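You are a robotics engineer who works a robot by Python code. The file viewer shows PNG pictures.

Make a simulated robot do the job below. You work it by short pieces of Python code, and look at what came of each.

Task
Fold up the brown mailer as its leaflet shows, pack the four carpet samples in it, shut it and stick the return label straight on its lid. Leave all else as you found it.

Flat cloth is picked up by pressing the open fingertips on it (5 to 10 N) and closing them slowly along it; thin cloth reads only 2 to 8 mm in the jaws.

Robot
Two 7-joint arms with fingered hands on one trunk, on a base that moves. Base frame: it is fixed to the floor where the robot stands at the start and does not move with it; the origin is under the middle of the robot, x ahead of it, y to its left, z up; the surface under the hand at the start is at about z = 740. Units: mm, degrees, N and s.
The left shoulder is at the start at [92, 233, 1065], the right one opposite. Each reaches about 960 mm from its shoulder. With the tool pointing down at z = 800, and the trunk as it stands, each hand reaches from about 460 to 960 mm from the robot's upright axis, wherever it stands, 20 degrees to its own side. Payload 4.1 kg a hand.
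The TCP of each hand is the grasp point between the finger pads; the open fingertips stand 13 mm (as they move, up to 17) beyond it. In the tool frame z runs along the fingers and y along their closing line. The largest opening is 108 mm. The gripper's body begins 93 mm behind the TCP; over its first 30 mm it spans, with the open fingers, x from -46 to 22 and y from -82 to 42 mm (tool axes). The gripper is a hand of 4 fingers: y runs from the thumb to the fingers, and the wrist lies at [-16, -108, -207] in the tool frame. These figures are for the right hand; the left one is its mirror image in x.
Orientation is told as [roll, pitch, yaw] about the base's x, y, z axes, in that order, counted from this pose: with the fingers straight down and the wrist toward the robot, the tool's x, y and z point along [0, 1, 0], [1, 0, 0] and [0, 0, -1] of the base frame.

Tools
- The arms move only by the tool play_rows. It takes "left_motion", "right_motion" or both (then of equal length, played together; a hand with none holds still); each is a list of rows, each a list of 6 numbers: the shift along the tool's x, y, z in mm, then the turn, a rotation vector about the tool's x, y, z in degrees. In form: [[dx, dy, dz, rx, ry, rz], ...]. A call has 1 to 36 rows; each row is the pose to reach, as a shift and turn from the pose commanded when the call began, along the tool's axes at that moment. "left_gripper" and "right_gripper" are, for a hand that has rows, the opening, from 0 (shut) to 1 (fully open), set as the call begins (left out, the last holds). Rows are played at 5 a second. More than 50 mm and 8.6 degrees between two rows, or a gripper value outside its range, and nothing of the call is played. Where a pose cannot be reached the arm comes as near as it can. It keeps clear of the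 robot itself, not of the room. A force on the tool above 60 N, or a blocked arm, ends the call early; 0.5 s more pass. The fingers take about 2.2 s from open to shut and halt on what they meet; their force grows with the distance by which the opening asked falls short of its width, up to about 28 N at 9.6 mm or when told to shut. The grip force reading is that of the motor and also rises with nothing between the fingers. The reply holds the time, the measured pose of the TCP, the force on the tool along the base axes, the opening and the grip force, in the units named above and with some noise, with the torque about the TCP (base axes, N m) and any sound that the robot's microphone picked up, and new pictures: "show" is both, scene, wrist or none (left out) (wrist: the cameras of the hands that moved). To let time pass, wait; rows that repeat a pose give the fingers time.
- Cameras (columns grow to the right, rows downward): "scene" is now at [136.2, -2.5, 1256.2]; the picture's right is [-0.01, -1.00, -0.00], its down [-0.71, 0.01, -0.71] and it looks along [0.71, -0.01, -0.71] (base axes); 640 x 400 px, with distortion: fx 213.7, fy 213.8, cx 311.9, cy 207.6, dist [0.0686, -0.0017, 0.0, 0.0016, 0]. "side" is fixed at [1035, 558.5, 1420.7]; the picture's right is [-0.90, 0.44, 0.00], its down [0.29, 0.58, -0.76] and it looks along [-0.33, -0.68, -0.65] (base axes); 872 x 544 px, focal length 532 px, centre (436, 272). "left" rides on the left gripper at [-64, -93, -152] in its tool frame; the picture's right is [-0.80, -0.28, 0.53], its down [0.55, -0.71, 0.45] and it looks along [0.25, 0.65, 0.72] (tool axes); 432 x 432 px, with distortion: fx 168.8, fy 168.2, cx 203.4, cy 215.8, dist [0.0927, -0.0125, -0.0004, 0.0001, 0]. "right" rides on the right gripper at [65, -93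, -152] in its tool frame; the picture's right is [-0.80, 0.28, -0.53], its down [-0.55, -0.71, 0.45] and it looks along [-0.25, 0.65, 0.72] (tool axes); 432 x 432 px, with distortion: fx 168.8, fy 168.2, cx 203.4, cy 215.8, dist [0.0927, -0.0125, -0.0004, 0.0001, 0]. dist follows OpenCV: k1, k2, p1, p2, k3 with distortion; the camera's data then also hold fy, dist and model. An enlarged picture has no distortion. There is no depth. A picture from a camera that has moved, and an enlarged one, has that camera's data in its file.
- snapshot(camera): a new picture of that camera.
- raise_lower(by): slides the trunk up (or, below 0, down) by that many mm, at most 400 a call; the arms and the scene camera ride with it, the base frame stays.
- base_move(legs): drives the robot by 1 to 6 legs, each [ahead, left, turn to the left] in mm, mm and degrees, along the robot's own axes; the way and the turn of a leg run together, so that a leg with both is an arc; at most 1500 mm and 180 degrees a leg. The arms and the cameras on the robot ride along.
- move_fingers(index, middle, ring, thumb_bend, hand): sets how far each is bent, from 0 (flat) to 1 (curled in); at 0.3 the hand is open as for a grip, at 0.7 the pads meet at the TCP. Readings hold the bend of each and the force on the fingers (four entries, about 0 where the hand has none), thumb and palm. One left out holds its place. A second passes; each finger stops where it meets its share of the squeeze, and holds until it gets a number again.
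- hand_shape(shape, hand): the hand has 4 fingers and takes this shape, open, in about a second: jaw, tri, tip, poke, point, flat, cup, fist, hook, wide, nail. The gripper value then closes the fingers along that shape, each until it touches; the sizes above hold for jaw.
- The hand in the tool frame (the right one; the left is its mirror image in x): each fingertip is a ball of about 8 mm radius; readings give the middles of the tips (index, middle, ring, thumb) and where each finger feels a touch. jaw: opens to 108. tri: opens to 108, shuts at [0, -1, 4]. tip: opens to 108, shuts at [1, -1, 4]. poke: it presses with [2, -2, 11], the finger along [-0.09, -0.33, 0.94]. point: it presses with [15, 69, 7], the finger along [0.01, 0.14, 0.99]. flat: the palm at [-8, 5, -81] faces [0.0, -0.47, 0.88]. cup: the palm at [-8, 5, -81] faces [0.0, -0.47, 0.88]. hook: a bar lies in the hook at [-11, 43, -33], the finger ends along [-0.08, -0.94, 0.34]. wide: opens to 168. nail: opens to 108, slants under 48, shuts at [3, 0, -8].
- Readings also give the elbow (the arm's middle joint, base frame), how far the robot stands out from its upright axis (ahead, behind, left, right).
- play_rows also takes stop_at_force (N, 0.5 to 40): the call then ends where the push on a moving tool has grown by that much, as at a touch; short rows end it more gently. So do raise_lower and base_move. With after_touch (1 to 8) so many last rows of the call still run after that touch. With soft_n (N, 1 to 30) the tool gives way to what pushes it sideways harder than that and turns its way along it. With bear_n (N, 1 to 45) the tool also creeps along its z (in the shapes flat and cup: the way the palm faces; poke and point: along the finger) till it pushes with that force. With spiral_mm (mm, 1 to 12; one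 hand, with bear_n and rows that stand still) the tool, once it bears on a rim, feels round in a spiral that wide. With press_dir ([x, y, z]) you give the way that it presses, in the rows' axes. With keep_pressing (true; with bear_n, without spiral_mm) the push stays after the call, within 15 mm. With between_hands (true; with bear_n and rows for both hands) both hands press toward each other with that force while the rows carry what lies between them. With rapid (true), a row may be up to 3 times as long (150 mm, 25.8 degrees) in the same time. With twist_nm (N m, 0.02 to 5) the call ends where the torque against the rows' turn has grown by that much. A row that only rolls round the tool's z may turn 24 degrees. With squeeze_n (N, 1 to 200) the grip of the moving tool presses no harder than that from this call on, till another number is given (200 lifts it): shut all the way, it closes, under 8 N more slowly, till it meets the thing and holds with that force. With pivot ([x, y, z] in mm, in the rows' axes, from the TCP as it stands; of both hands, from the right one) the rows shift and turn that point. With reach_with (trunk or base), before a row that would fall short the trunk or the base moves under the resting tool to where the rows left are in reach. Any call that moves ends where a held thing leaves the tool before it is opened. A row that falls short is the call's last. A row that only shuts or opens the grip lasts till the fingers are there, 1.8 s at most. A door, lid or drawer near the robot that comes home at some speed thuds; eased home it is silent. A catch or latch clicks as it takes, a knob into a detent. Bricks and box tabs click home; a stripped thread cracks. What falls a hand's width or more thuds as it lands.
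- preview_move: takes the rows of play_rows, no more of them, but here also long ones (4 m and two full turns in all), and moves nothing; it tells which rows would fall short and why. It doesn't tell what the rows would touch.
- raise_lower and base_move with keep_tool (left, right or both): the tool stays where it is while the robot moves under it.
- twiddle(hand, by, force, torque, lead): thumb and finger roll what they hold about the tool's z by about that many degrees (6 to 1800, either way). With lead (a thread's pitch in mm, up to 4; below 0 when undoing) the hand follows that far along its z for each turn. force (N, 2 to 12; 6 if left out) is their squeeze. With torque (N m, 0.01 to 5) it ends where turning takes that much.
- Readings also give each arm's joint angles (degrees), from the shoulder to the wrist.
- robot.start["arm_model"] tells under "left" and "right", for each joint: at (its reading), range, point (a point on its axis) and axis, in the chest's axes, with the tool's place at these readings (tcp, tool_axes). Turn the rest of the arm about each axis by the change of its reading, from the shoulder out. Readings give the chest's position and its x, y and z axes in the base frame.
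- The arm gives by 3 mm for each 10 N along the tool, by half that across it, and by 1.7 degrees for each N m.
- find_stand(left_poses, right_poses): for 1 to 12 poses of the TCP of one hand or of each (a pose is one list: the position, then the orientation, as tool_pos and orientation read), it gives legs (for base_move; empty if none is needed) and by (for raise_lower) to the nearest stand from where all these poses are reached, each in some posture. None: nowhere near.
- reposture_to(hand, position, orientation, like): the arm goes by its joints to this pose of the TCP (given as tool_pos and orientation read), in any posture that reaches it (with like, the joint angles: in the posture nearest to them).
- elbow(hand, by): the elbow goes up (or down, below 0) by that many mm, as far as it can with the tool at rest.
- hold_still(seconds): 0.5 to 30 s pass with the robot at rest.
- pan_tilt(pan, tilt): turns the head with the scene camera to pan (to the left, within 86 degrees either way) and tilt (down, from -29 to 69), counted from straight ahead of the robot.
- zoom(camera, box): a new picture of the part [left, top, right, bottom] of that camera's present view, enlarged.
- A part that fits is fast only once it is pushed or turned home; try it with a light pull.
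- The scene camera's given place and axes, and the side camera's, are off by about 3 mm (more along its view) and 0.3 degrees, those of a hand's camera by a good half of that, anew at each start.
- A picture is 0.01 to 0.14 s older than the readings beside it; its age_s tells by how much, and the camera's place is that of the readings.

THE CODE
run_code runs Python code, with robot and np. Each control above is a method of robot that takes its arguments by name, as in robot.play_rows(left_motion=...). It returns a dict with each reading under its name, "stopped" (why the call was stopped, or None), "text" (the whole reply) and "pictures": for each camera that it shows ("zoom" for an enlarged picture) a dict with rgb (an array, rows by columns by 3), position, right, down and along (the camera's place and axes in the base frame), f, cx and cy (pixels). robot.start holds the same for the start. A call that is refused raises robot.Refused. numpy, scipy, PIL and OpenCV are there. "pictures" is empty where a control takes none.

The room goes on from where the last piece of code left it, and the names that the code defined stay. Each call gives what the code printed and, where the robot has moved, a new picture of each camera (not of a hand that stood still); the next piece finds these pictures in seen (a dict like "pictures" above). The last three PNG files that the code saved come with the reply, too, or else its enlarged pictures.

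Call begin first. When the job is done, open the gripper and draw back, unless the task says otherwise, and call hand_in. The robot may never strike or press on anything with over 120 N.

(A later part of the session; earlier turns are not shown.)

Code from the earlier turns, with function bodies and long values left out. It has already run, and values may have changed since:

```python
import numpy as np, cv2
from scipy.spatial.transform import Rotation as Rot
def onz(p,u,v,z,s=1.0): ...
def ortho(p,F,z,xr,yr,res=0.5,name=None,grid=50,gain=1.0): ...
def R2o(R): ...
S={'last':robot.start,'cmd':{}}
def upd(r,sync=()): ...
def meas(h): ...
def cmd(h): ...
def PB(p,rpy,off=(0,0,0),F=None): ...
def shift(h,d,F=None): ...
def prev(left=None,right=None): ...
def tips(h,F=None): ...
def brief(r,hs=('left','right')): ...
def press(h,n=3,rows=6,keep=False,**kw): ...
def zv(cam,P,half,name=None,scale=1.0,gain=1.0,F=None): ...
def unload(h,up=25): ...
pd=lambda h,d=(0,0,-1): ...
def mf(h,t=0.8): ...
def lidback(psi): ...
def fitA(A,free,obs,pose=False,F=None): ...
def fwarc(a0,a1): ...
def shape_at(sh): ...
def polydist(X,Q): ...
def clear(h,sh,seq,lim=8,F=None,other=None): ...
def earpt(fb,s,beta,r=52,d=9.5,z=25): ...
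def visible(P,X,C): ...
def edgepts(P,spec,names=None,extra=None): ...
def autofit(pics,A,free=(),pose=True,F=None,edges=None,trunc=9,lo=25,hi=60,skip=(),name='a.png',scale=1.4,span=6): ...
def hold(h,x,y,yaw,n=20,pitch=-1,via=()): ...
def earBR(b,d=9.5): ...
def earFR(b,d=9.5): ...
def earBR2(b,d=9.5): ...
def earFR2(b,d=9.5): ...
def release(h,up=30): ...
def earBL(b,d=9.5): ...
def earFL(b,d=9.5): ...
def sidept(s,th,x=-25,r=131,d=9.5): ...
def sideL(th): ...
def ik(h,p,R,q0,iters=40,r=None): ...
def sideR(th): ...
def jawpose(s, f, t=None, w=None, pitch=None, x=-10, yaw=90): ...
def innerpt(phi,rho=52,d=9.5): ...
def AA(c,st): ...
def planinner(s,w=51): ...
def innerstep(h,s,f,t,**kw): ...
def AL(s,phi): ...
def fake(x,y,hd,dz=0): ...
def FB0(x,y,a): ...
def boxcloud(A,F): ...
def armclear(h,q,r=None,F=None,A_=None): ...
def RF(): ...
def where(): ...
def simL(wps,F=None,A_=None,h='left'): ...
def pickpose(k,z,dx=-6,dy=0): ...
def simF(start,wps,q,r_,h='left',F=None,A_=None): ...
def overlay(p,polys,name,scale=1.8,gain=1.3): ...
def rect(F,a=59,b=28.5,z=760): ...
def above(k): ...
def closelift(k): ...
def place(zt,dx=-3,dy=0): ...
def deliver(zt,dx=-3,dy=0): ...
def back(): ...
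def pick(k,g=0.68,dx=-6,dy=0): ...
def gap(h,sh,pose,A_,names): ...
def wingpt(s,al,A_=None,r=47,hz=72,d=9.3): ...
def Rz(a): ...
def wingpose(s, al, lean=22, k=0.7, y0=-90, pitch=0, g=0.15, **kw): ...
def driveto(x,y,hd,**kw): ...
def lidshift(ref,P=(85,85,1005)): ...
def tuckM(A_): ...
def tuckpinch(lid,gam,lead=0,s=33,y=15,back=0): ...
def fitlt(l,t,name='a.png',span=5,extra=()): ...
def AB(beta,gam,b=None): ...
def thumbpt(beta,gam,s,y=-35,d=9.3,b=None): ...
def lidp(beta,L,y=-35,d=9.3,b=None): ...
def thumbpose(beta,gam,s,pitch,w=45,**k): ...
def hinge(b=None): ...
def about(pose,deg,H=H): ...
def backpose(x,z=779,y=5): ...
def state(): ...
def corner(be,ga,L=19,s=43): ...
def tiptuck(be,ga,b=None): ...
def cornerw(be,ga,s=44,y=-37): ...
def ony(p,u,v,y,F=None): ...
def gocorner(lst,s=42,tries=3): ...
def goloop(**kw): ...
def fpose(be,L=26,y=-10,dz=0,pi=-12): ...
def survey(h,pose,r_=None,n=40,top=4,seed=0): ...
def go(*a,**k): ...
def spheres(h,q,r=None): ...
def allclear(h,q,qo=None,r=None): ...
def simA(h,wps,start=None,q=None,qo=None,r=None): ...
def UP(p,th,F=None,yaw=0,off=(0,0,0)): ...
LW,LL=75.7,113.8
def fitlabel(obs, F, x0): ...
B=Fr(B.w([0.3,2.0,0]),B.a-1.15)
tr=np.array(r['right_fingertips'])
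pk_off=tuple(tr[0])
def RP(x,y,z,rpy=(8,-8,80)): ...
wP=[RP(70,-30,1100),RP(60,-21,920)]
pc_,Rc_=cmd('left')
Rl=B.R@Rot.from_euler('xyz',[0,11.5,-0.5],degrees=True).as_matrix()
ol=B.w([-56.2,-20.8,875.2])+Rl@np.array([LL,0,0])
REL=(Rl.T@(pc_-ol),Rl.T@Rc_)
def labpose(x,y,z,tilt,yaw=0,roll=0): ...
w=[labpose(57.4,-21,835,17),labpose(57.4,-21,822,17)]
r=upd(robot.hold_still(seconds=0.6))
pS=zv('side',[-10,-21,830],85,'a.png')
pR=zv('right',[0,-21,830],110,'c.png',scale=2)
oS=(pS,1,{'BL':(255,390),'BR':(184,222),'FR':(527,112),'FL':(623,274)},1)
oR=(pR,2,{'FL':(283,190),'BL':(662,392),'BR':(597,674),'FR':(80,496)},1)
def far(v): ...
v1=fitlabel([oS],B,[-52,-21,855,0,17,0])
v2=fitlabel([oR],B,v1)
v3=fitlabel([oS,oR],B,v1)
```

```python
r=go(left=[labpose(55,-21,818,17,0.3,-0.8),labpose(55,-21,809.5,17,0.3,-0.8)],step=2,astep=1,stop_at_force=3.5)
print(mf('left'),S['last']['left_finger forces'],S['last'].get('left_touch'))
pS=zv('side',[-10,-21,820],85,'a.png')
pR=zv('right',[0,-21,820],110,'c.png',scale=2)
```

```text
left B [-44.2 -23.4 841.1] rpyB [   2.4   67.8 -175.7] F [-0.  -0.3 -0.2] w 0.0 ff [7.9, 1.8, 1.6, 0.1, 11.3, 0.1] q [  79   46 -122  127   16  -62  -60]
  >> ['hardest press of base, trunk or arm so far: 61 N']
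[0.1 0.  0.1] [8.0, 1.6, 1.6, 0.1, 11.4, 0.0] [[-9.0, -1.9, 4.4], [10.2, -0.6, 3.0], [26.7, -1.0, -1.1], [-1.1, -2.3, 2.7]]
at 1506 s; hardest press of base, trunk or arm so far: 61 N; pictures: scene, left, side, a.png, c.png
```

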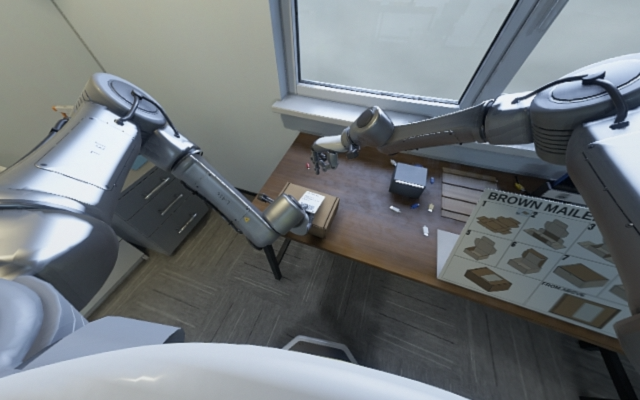

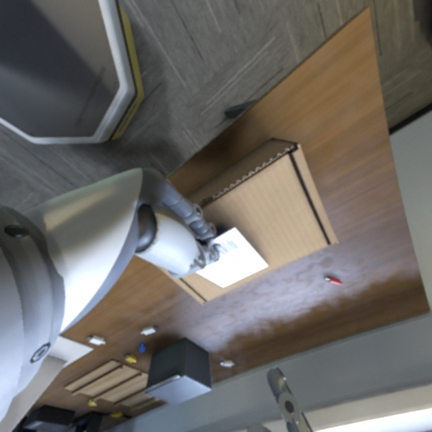

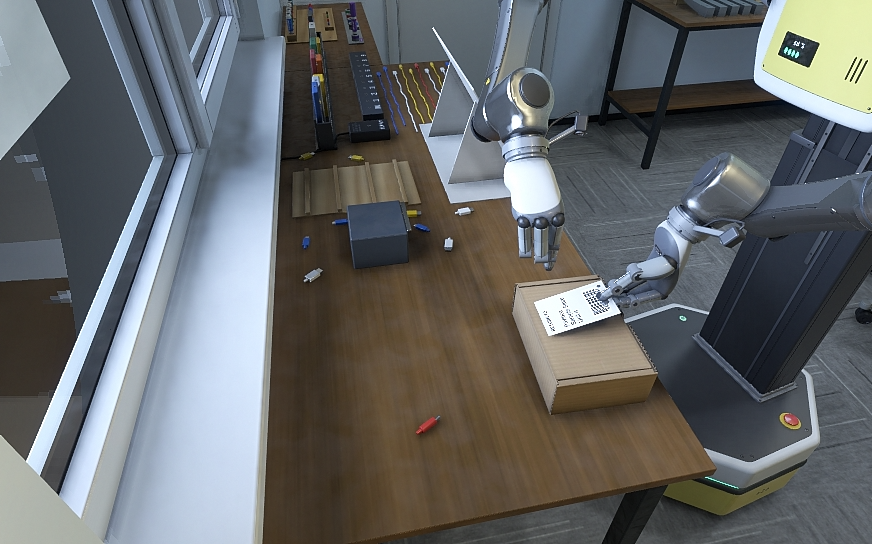

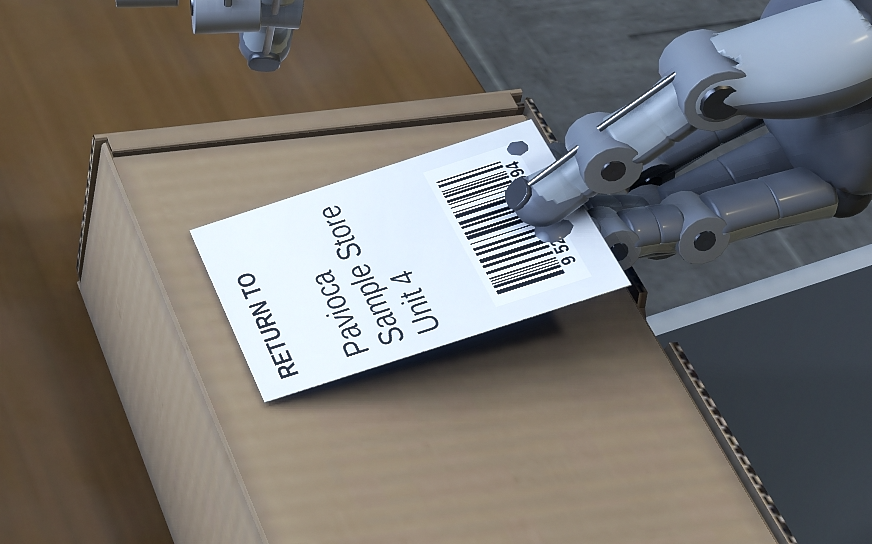

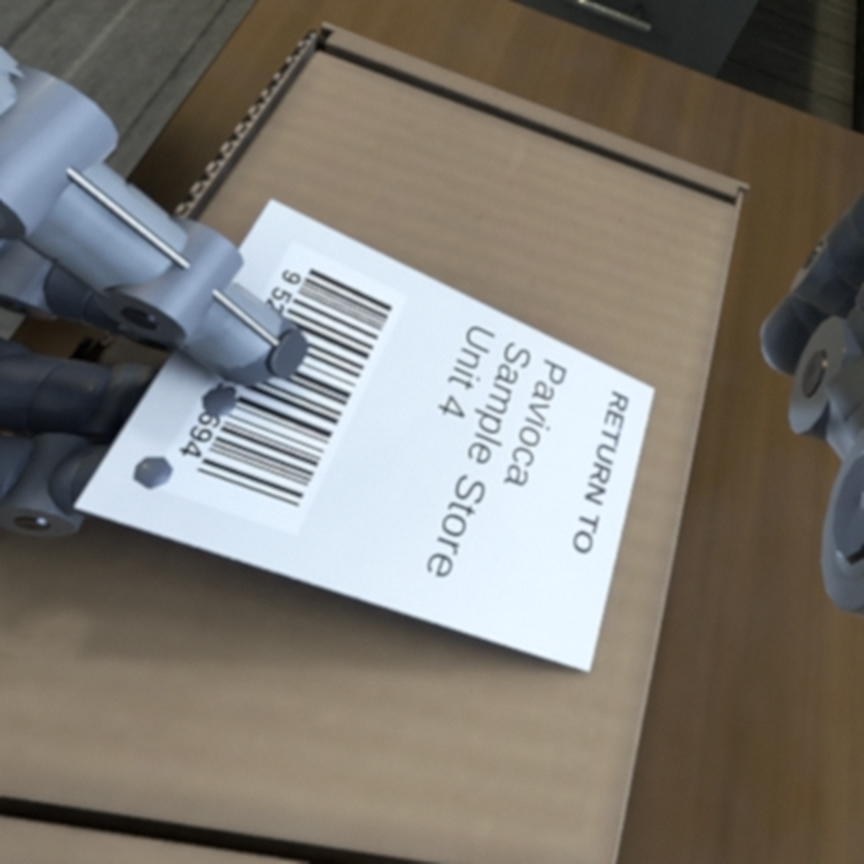

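```python
oS=(pS,1,{'BL':(266,402),'BR':(190,231),'FR':(531,119),'FL':(630,285)},1)
oR=(pR,2,{'FL':(271,200),'BL':(655,388),'BR':(590,670),'FR':(75,509)},1)
v1=fitlabel([oS],B,[-52,-21,845,0,17,0]); v2=fitlabel([oR],B,v1); v3=fitlabel([oS,oR],B,v1)
print(far(v1),far(v2),far(v3))
print([B.l(onz(pS,*oS[2][k],811.8)).round(1) for k in ('BL','BR')],[B.l(onz(pR,*oR[2][k],811.8,2)).round(1) for k in ('BL','BR')])
print(tips('right').round(1))
```

```text
label [-52.1 -22.5 843.7  -0.1  16.6   0.5] rms 0.11
label [-52.3 -22.9 844.2   1.2  16.5   0.8] rms 0.05
label [-52.3 -22.6 843.6   0.5  16.3   0.6] rms 0.26
[ 56.9 -21.7 811.2] [ 56.8 -21.4 811.8] [ 56.9 -21.4 811.6]
[array([ 56.8,  16.7, 811.8]), array([ 57.7, -58.8, 811.8])] [array([ 56.6,  16.8, 811.8]), array([ 56.9, -59.4, 811.8])]
[[ 58.3 -24.4 921.2]
 [ 75.1 -38.1 972.3]
 [ 92.6 -46.5 978.2]
 [ 59.8 -33.8 968.4]]
at 1506 s; hardest press of base, trunk or arm so far: 61 N; pictures: none, as the robot has not moved
```

```python
r=go(left=[labpose(55.3,-20.8,809.3,17,-0.1,-0.8)],step=1,astep=0.3,quiet=True)
r=go(right=[RP(49,-19,850),RP(49,-19,828)],step=12,stop_at_force=5); print(tips('right')[0].round(1),allclear('right',S['last']['right_joint angles']))
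assert not r['stopped']
r=press('right',3,rows=14,keep=True,press_dir=pd('right')); brief(r)
print(tips('right')[0].round(1),mf('right'),mf('left'))
pS=zv('side',[-10,-21,820],85,'a.png')
pR=zv('right',[0,-21,820],110,'c.png',scale=2)
```

```text
right B [ 50.9 -22.4 831.4] rpyB [ 8.  -7.8 80. ] F [ 0.7 -0.1  0.3] w 0.0 ff [0.1, 0.0, 0.0, 0.1, 0.0, 0.0] q [  80   27 -110   68  -18   17  114]
  >> ['hardest press of base, trunk or arm so far: 61 N']
[ 48.3 -21.7 828.8] {'table': 138, 'leaf': 125, 'box': 68, 'disp': 158, 'arm': 84}
left B [-44.8 -20.1 840.7] rpyB [   2.4   67.8 -175.6] F [ 0.1  0.  -0.6] w 0.0 ff [8.6, 1.7, 1.3, 0.0, 11.3, 0.0] q [  79   46 -122  127   16  -62  -60]
right B [ 52.4 -23.2 825.5] rpyB [ 8.  -7.8 80. ] F [ 1.5 -0.4  2.4] w 0.0 ff [2.5, 0.0, 0.0, 0.1, 0.0, 0.0] q [  79   26 -110   67  -18   17  113]
  >> ['hardest press of base, trunk or arm so far: 61 N']
[ 49.8 -22.5 822.9] [ 0.8 -0.4  3.1] [-0.6  0.3 -0.1]
at 1516 s; hardest press of base, trunk or arm so far: 61 N; pictures: scene, right, side, a.png, c.png
```

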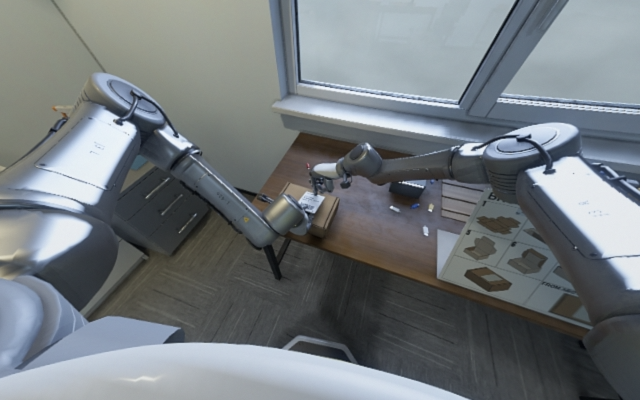

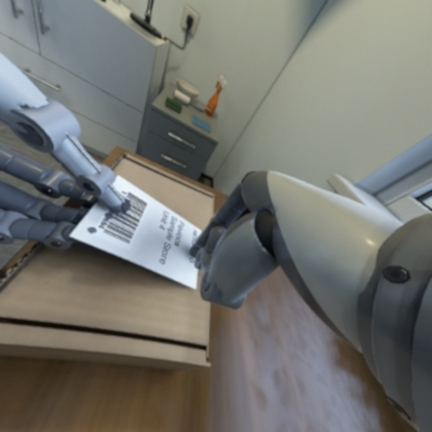

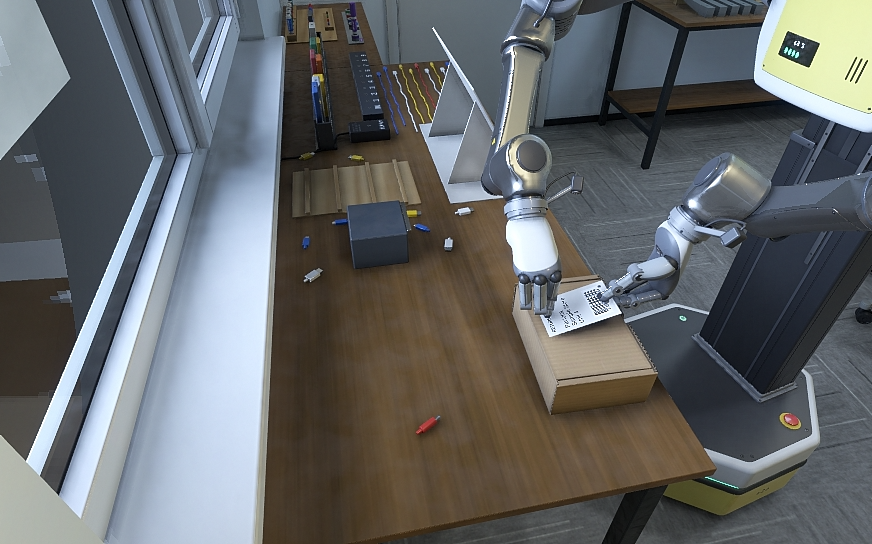

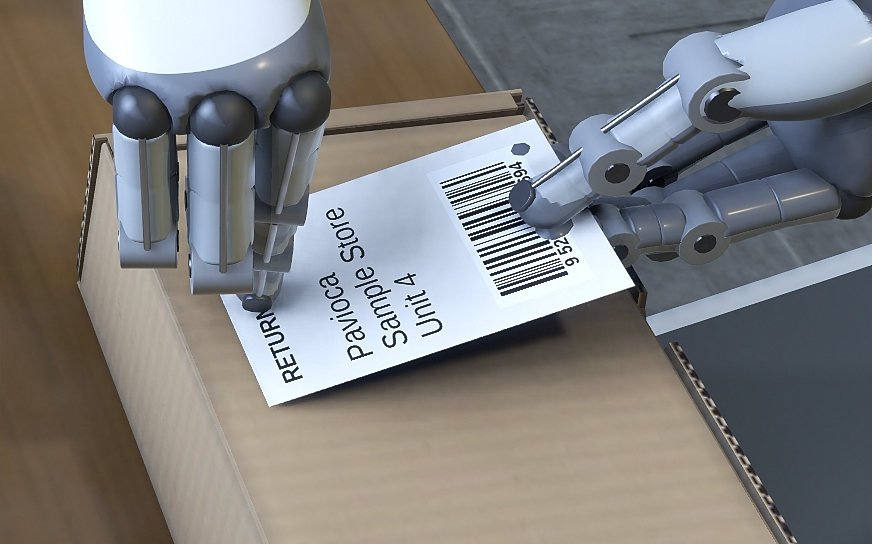

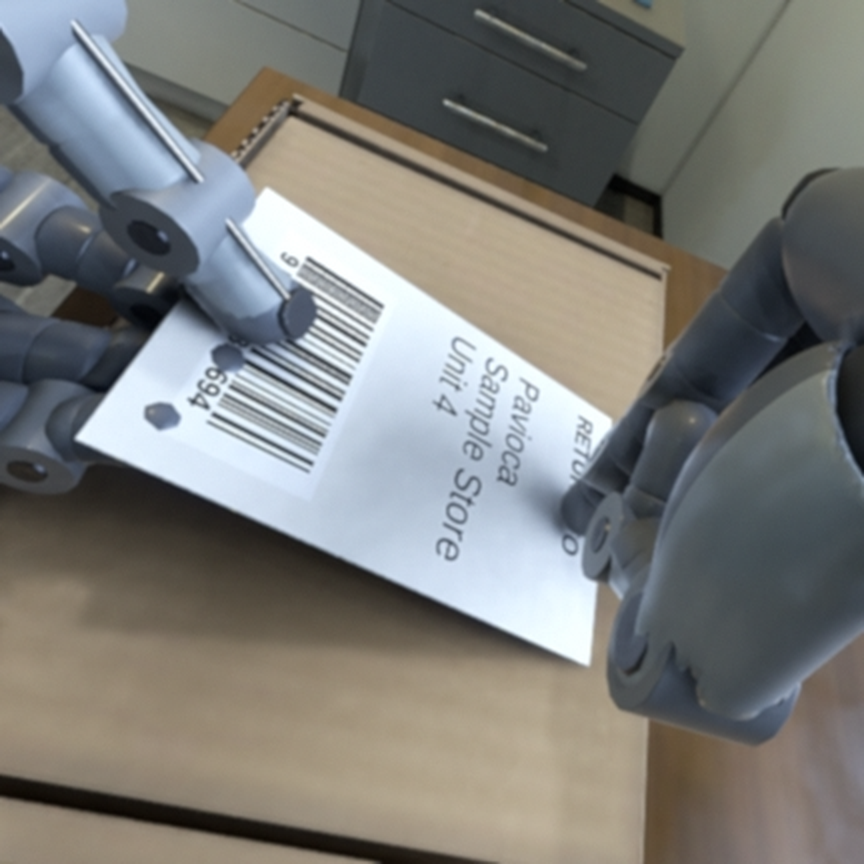

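```python
r=upd(robot.move_fingers(hand='left',thumb_bend=0.45)); brief(r)
print(tips('left').round(1),tips('right')[0].round(1))
pS=zv('side',[-10,-21,820],85,'a.png')
```

```text
left B [-44.9 -20.3 840.8] rpyB [   2.3   67.8 -175.8] F [ 0.   0.3 -0.5] w 31.2 ff [0.5, 0.1, 0.0, 0.0, 0.1, 0.1] q [  79   46 -122  127   16  -62  -60]
right B [ 52.1 -23.8 825.9] rpyB [ 8.  -7.8 80. ] F [ 1.  -2.1  4.7] w 0.0 ff [4.8, 0.0, 0.0, 0.0, 0.0, 0.1] q [  79   26 -110   67  -18   17  113]
  >> ['hardest press of base, trunk or arm so far: 61 N']
[[-42.  -13.1 835.2]
 [-43.  -30.2 834.5]
 [-46.7 -47.6 835.1]
 [-27.  -23.2 876.8]] [ 49.4 -21.1 823.1]
at 1518 s; hardest press of base, trunk or arm so far: 61 N; pictures: scene, left, side, a.png
```

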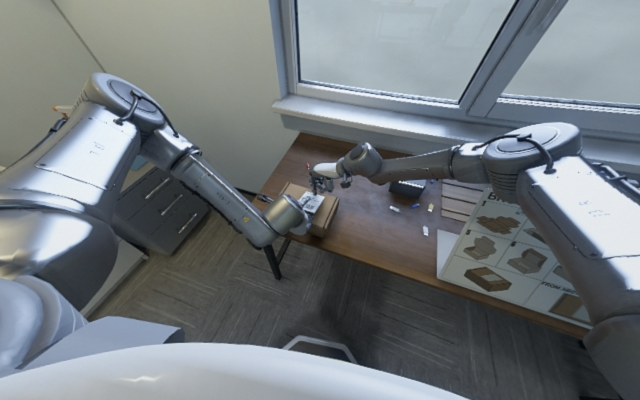

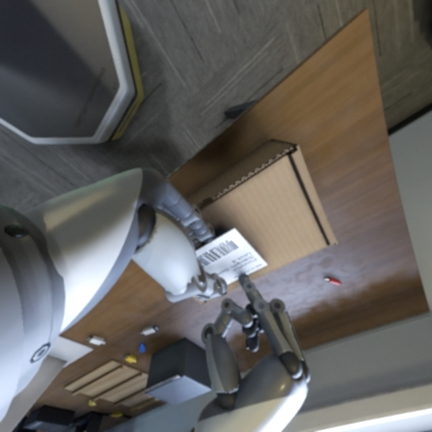

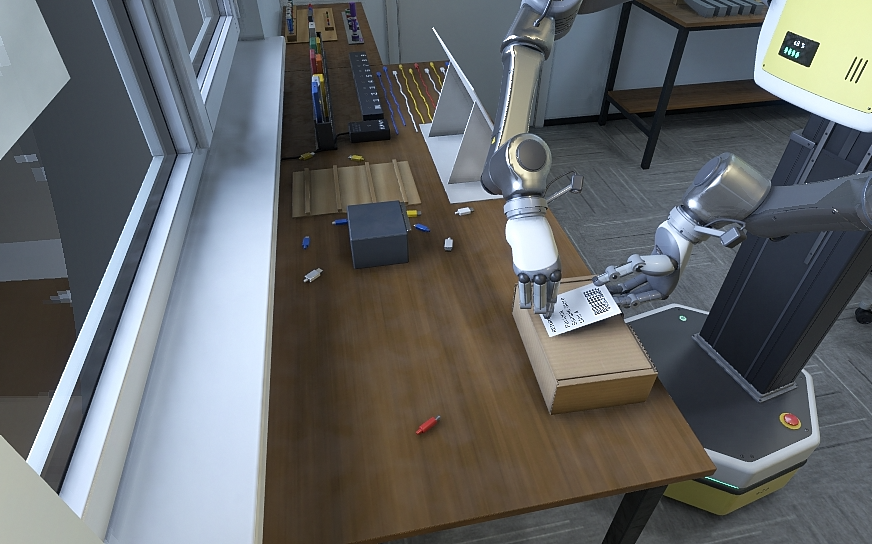

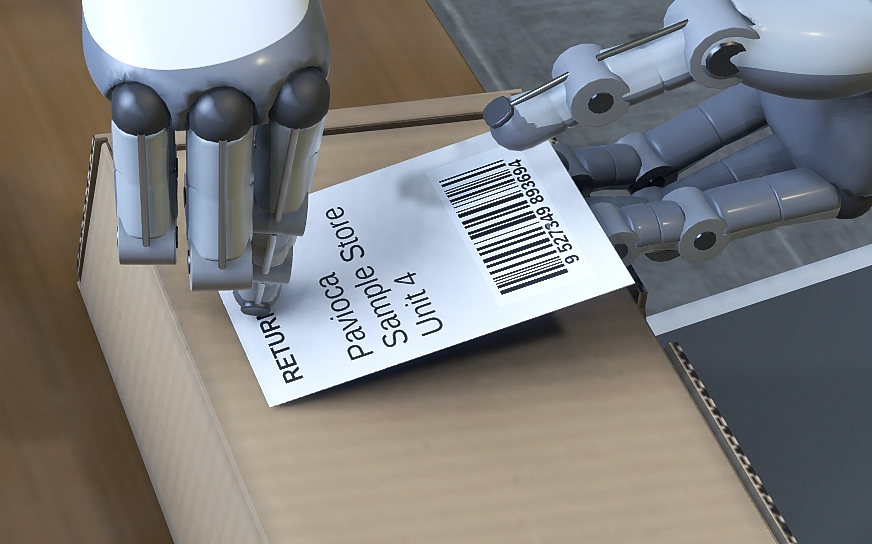

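```python
upd(robot.hold_still(seconds=0.5),('left',))
r=goloop(left=[shift('left',[-11,0,0.5])],step=1.2); print(r['stopped'],mf('right').round(1),tips('left')[0].round(1))
pS=zv('side',[-10,-21,820],85,'b.png')
r=goloop(left=[shift('left',[-16,0,0])],step=1.0); print(r['stopped'],mf('right').round(1),tips('left')[0].round(1),tips('right')[0].round(1))
brief(r)
pS=zv('side',[-10,-21,820],85,'a.png')
pB=zv('left',[0,-21,812],110,'c.png',scale=2)
```

```text
None [0.7 0.5 2.8] [-52.8 -14.7 836. ]
None [-0.1  0.4  1.4] [-68.6 -15.1 836.5] [ 47.2 -24.6 818.2]
left B [-71.5 -22.4 842.1] rpyB [   2.3   67.8 -175.7] F [ 0.4 -0.8  0.7] w 32.0 ff [0.0, 0.0, 0.0, 0.0, 0.1, 0.1] q [  78   47 -123  131   14  -66  -58]
right B [ 51.3 -24.  822.2] rpyB [ 8.  -7.8 80. ] F [0.1 1.5 2.6] w 0.0 ff [2.9, 0.0, 0.1, 0.0, 0.1, 0.0] q [  78   26 -110   67  -18   17  113]
  >> ['hardest press of base, trunk or arm so far: 61 N']
at 1526 s; hardest press of base, trunk or arm so far: 61 N; pictures: scene, right, left, side, b.png, a.png, c.png
```

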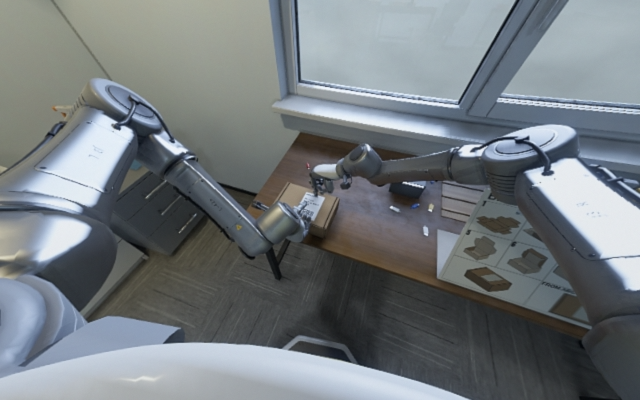

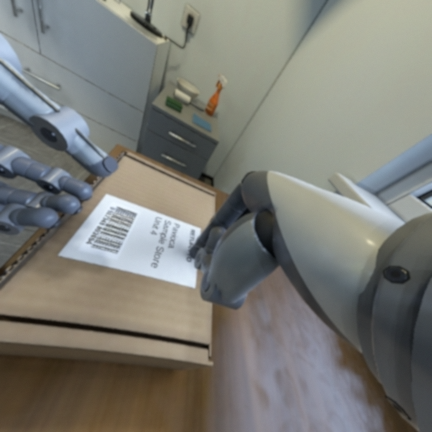

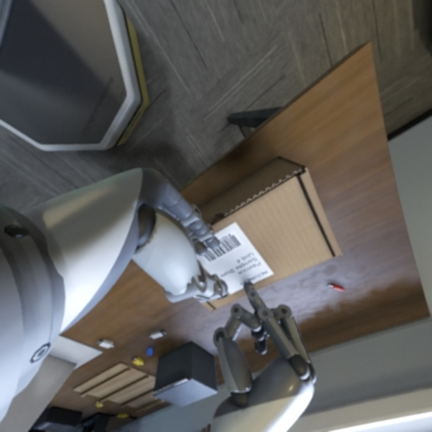

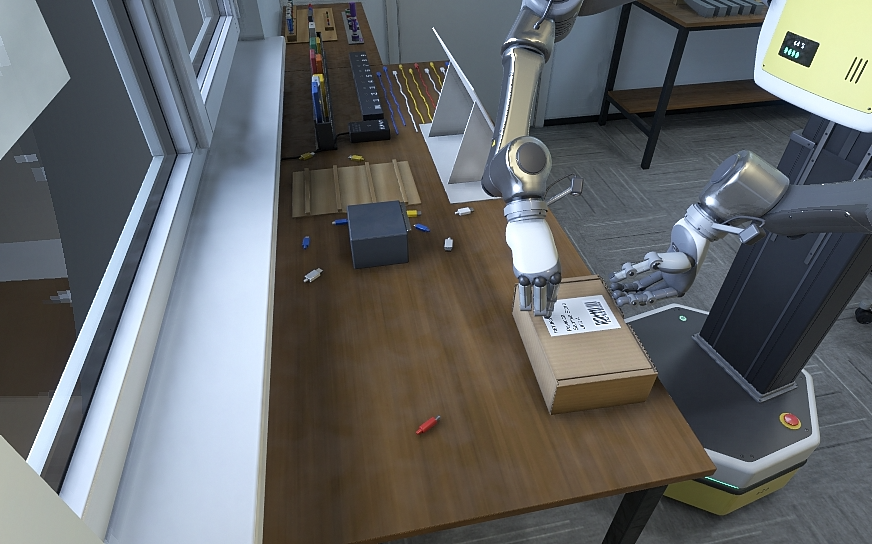

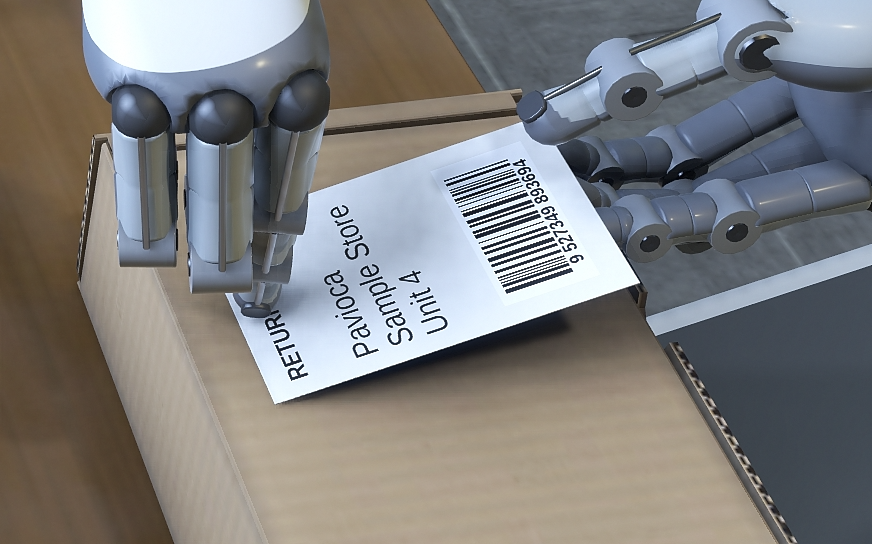

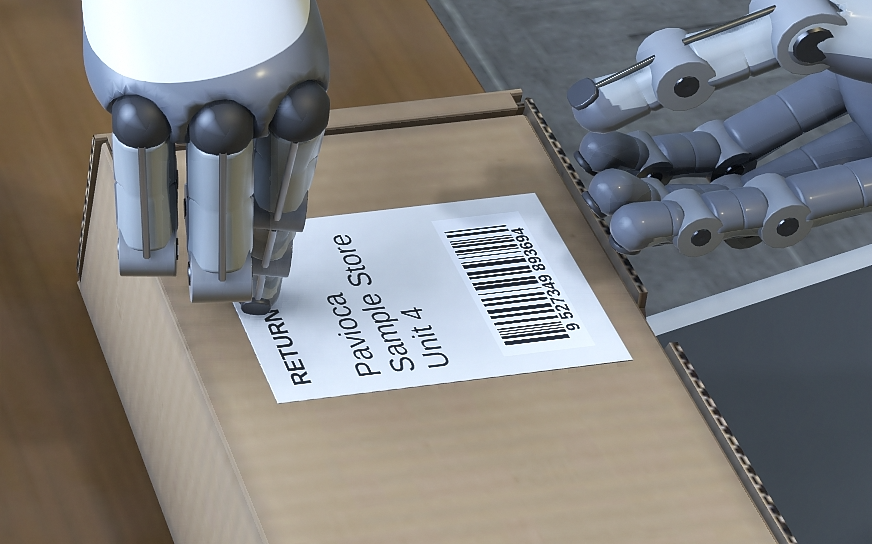

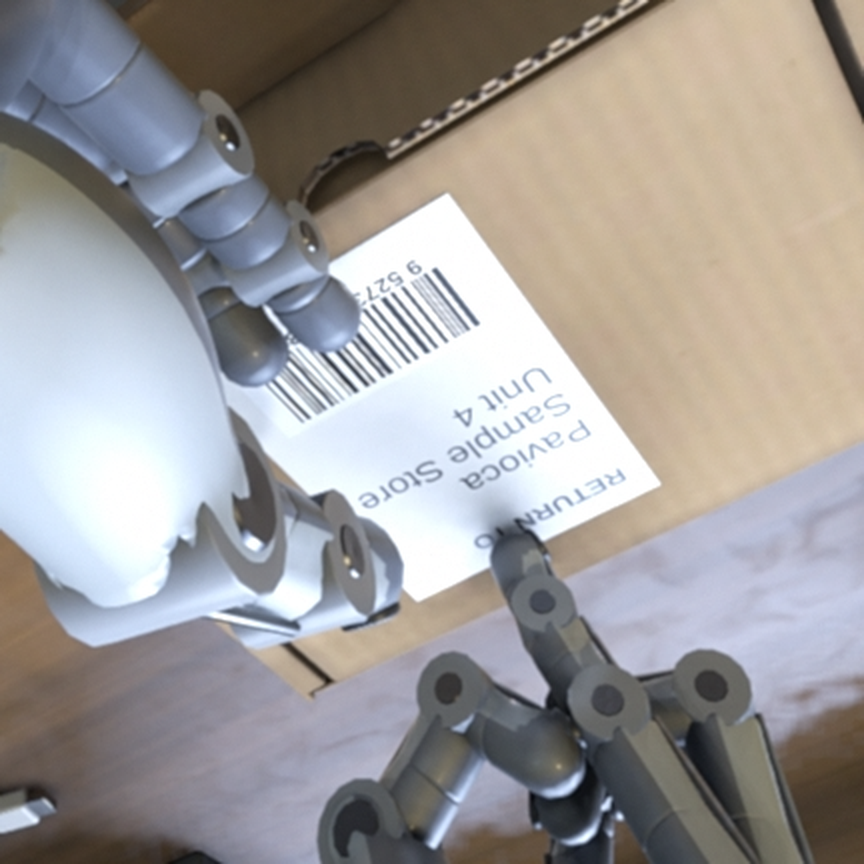

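```python
C={k:B.l(onz(pS,*uv,811.8)) for k,uv in {'BL':(279,402),'FL':(633,360),'FR':(534,193)}.items()}
print({k:v.round(1) for k,v in C.items()}); d=C['BL']-C['FL']; print('yaw',np.degrees(np.arctan2(d[1],d[0])),'centre',(C['BL']+C['FR'])/2)
ortho(pS,B,811.8,(-100,100),(-135,135),res=0.25,name='a.png',grid=20)
w=[shift('left',[-25,10,25]),shift('left',[-20,110,70])]
simA('left',w); t=prev(left=w); print(t[:200])
if t.startswith('every'): r=go(left=w,step=15)
```

```text
{'BL': array([ 52.9,  17.3, 811.8]), 'FL': array([-60. ,  17.3, 811.8]), 'FR': array([-59.1, -58.8, 811.8])}
yaw 0.005594787077815587 centre [ -3.1 -20.7 811.8]
simA left [  85   69 -128  138   13  -53  -69] err 0.0 lim 6 {'table': 130, 'leaf': 446, 'box': 98, 'disp': 422, 'arm': 135}
every row is in reach
left fingertips at the last pose, as now bent (base frame): [[519.0, 256.0, 906.0], [513.0, 240.0, 905.0], [505.0, 225.0, 907.0], [532.0, 242.0, 950.0]]
left B [-90.   88.3 912.5] rpyB [   2.4   67.9 -175.8] F [ 0.3 -0.3  0.7] w 32.8 ff [0.1, 0.0, 0.0, 0.0, 0.0, 0.0] q [  85   69 -128  139   12  -54  -68]
  >> ['hardest press of base, trunk or arm so far: 61 N']
at 1528 s; hardest press of base, trunk or arm so far: 61 N; pictures: scene, left, side, a.png
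```

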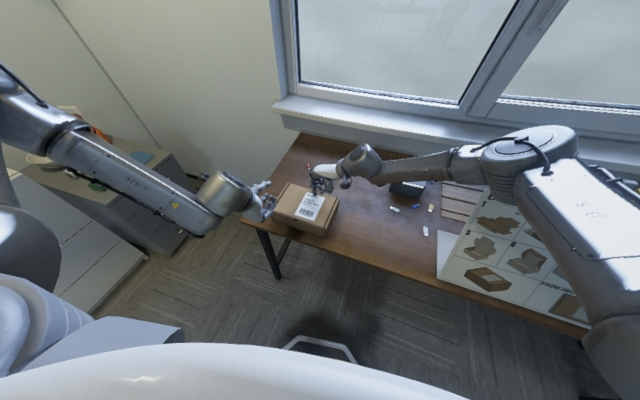

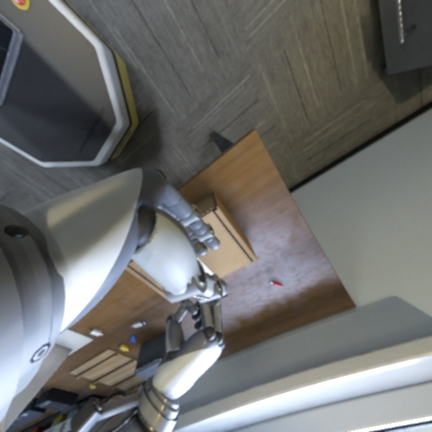

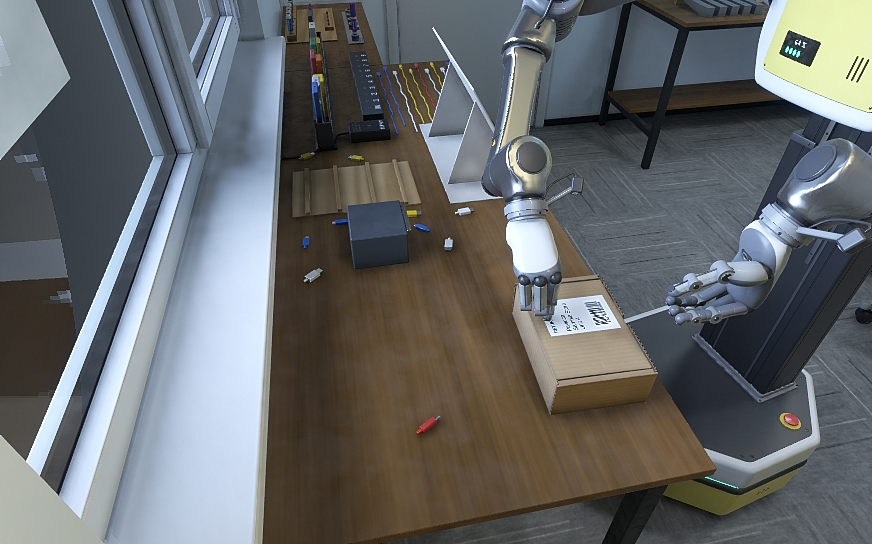

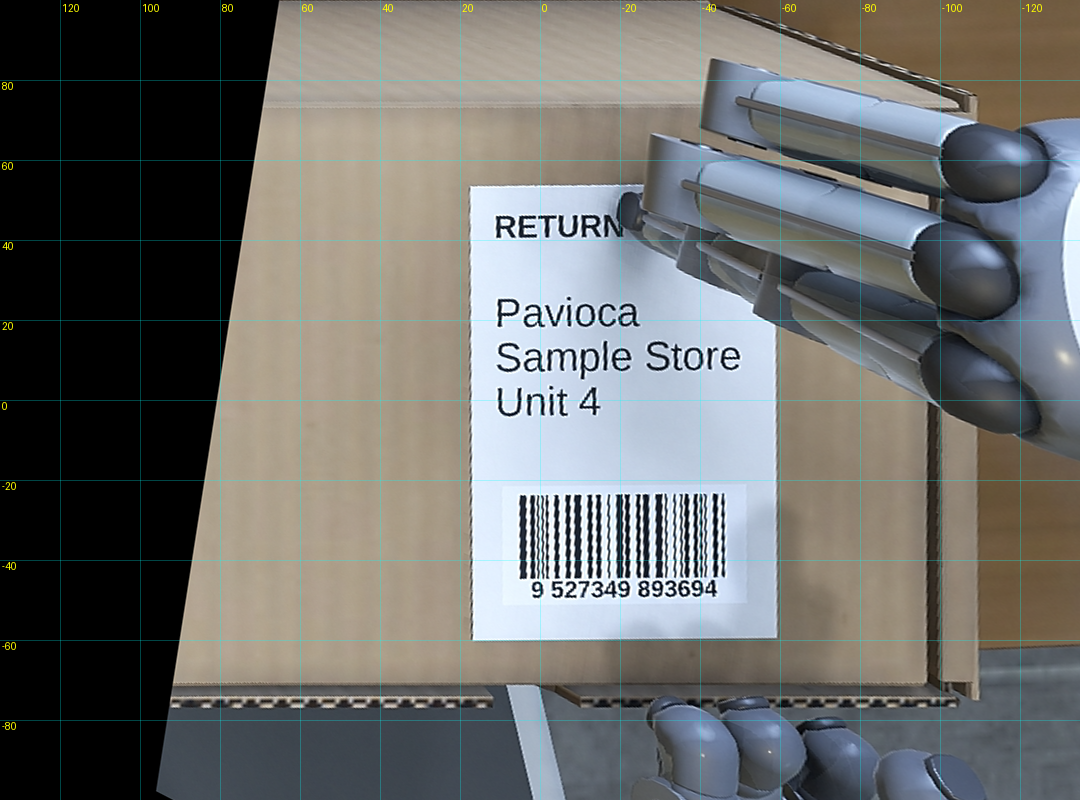

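```python
def pr_(N,rows=10):
    r=press('right',N,rows=rows,press_dir=pd('right'))
    ex=[l for l in r['text'].split('\n') if any(s in l for s in ('sound','click','heard','stopped'))]
    print(N,'N tip',tips('right')[0].round(1),'F',(np.array(r['right_force'])@B.R).round(1),r['right_finger forces'][0],ex); return r
pr_(7)
unload('right',14); print(tips('right')[0].round(1),mf('right'))
r=go(right=[RP(-3,-19,835),RP(-3,-19,823)],step=8,stop_at_force=4,quiet=True)
for N in (2,4,6):
    pr_(N)
pS=zv('side',[-10,-21,812],95,'a.png')
```

```text
7 N tip [ 47.  -26.  818.5] F [0.2 1.2 3.6] 3.6 []
[ 47.4 -21.8 830.6] [-0.1  0.1  0.1]
2 N tip [ -4.  -26.3 817.3] F [-0.9  0.1  3.7] 3.3 []
4 N tip [ -2.7 -23.7 816.9] F [-0.1 -0.3  2.6] 2.5 []
6 N tip [ -2.5 -24.2 817. ] F [ 0.  -1.1  5.2] 5.6 []
at 1544 s; hardest press of base, trunk or arm so far: 61 N; pictures: scene, right, side, a.png
```

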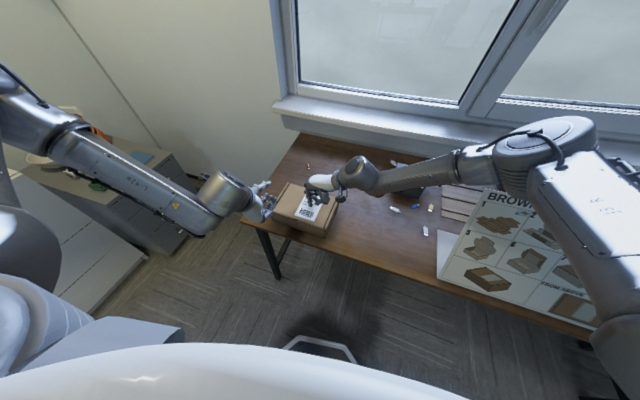

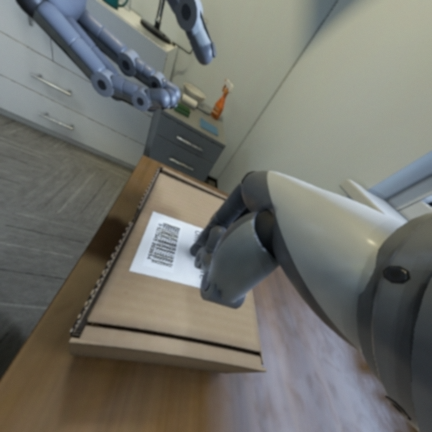

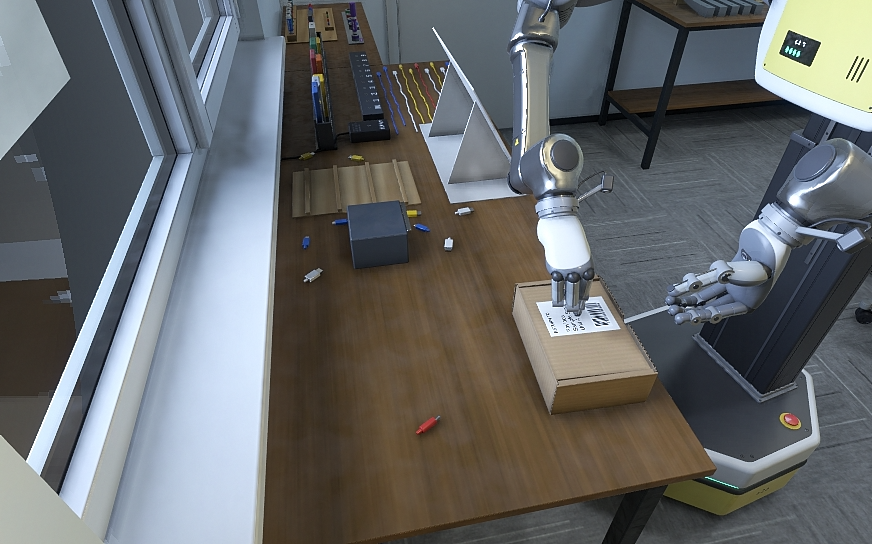

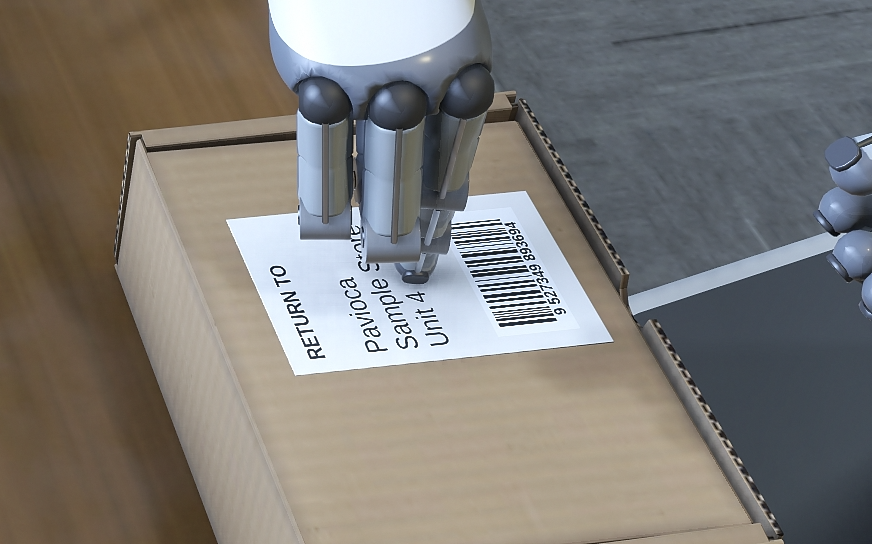

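```python
pr_(9,rows=14)
unload('right',14)
spots=[(40,4),(40,-43),(-3,-43),(-46,-43),(-46,-19),(-46,5),(-3,5),(22,-19),(-26,-19)]
for x,y in spots:
    zl=819.5-(74-x)*0.03
    r=go(right=[RP(x,y,zl+13),RP(x,y,zl+2)],step=10,quiet=True,stop_at_force=6)
    pr_(8,rows=16); unload('right',14)
r=go(right=[shift('right',[20,-30,70])],step=15,quiet=True)
r=upd(robot.hold_still(seconds=2))
pS=zv('side',[0,0,811],135,'a.png')
ortho(pS,B,810,(-100,100),(-135,135),res=0.25,name='b.png',grid=20)
pq=zv('side',[-30,100,810],80,'c.png',gain=1.2)
```

```text
9 N tip [ -2.2 -24.3 816.4] F [-0.8  0.4  6.9] 7.8 []
8 N tip [ 40.5  -2.4 816.8] F [-1.4 -2.2  8.6] 8.8 []
8 N tip [ 39.7 -46.5 817.7] F [-1.4 -0.1  8.2] 7.6 []
8 N tip [ -2.2 -45.9 817.1] F [-0.3  0.   7.2] 7.3 []
8 N tip [-46.8 -47.3 815.3] F [-0.1 -1.3  8.5] 7.5 []
8 N tip [-47.8 -27.7 816.3] F [-0.3  1.2  4.2] 3.9 []
8 N tip [-50.5   0.1 815.9] F [-1.2 -2.2  8.3] 7.4 []
8 N tip [ -1.9   2.7 816.3] F [-1.2 -0.3  7.8] 8.1 []
8 N tip [ 24.1 -20.3 817.8] F [-0.9  0.   8.1] 7.7 []
8 N tip [-28.  -23.3 815.9] F [-0.6 -2.6  9.6] 9.1 []
at 1623 s; hardest press of base, trunk or arm so far: 61 N; pictures: scene, right, side, a.png, b.png, c.png
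```

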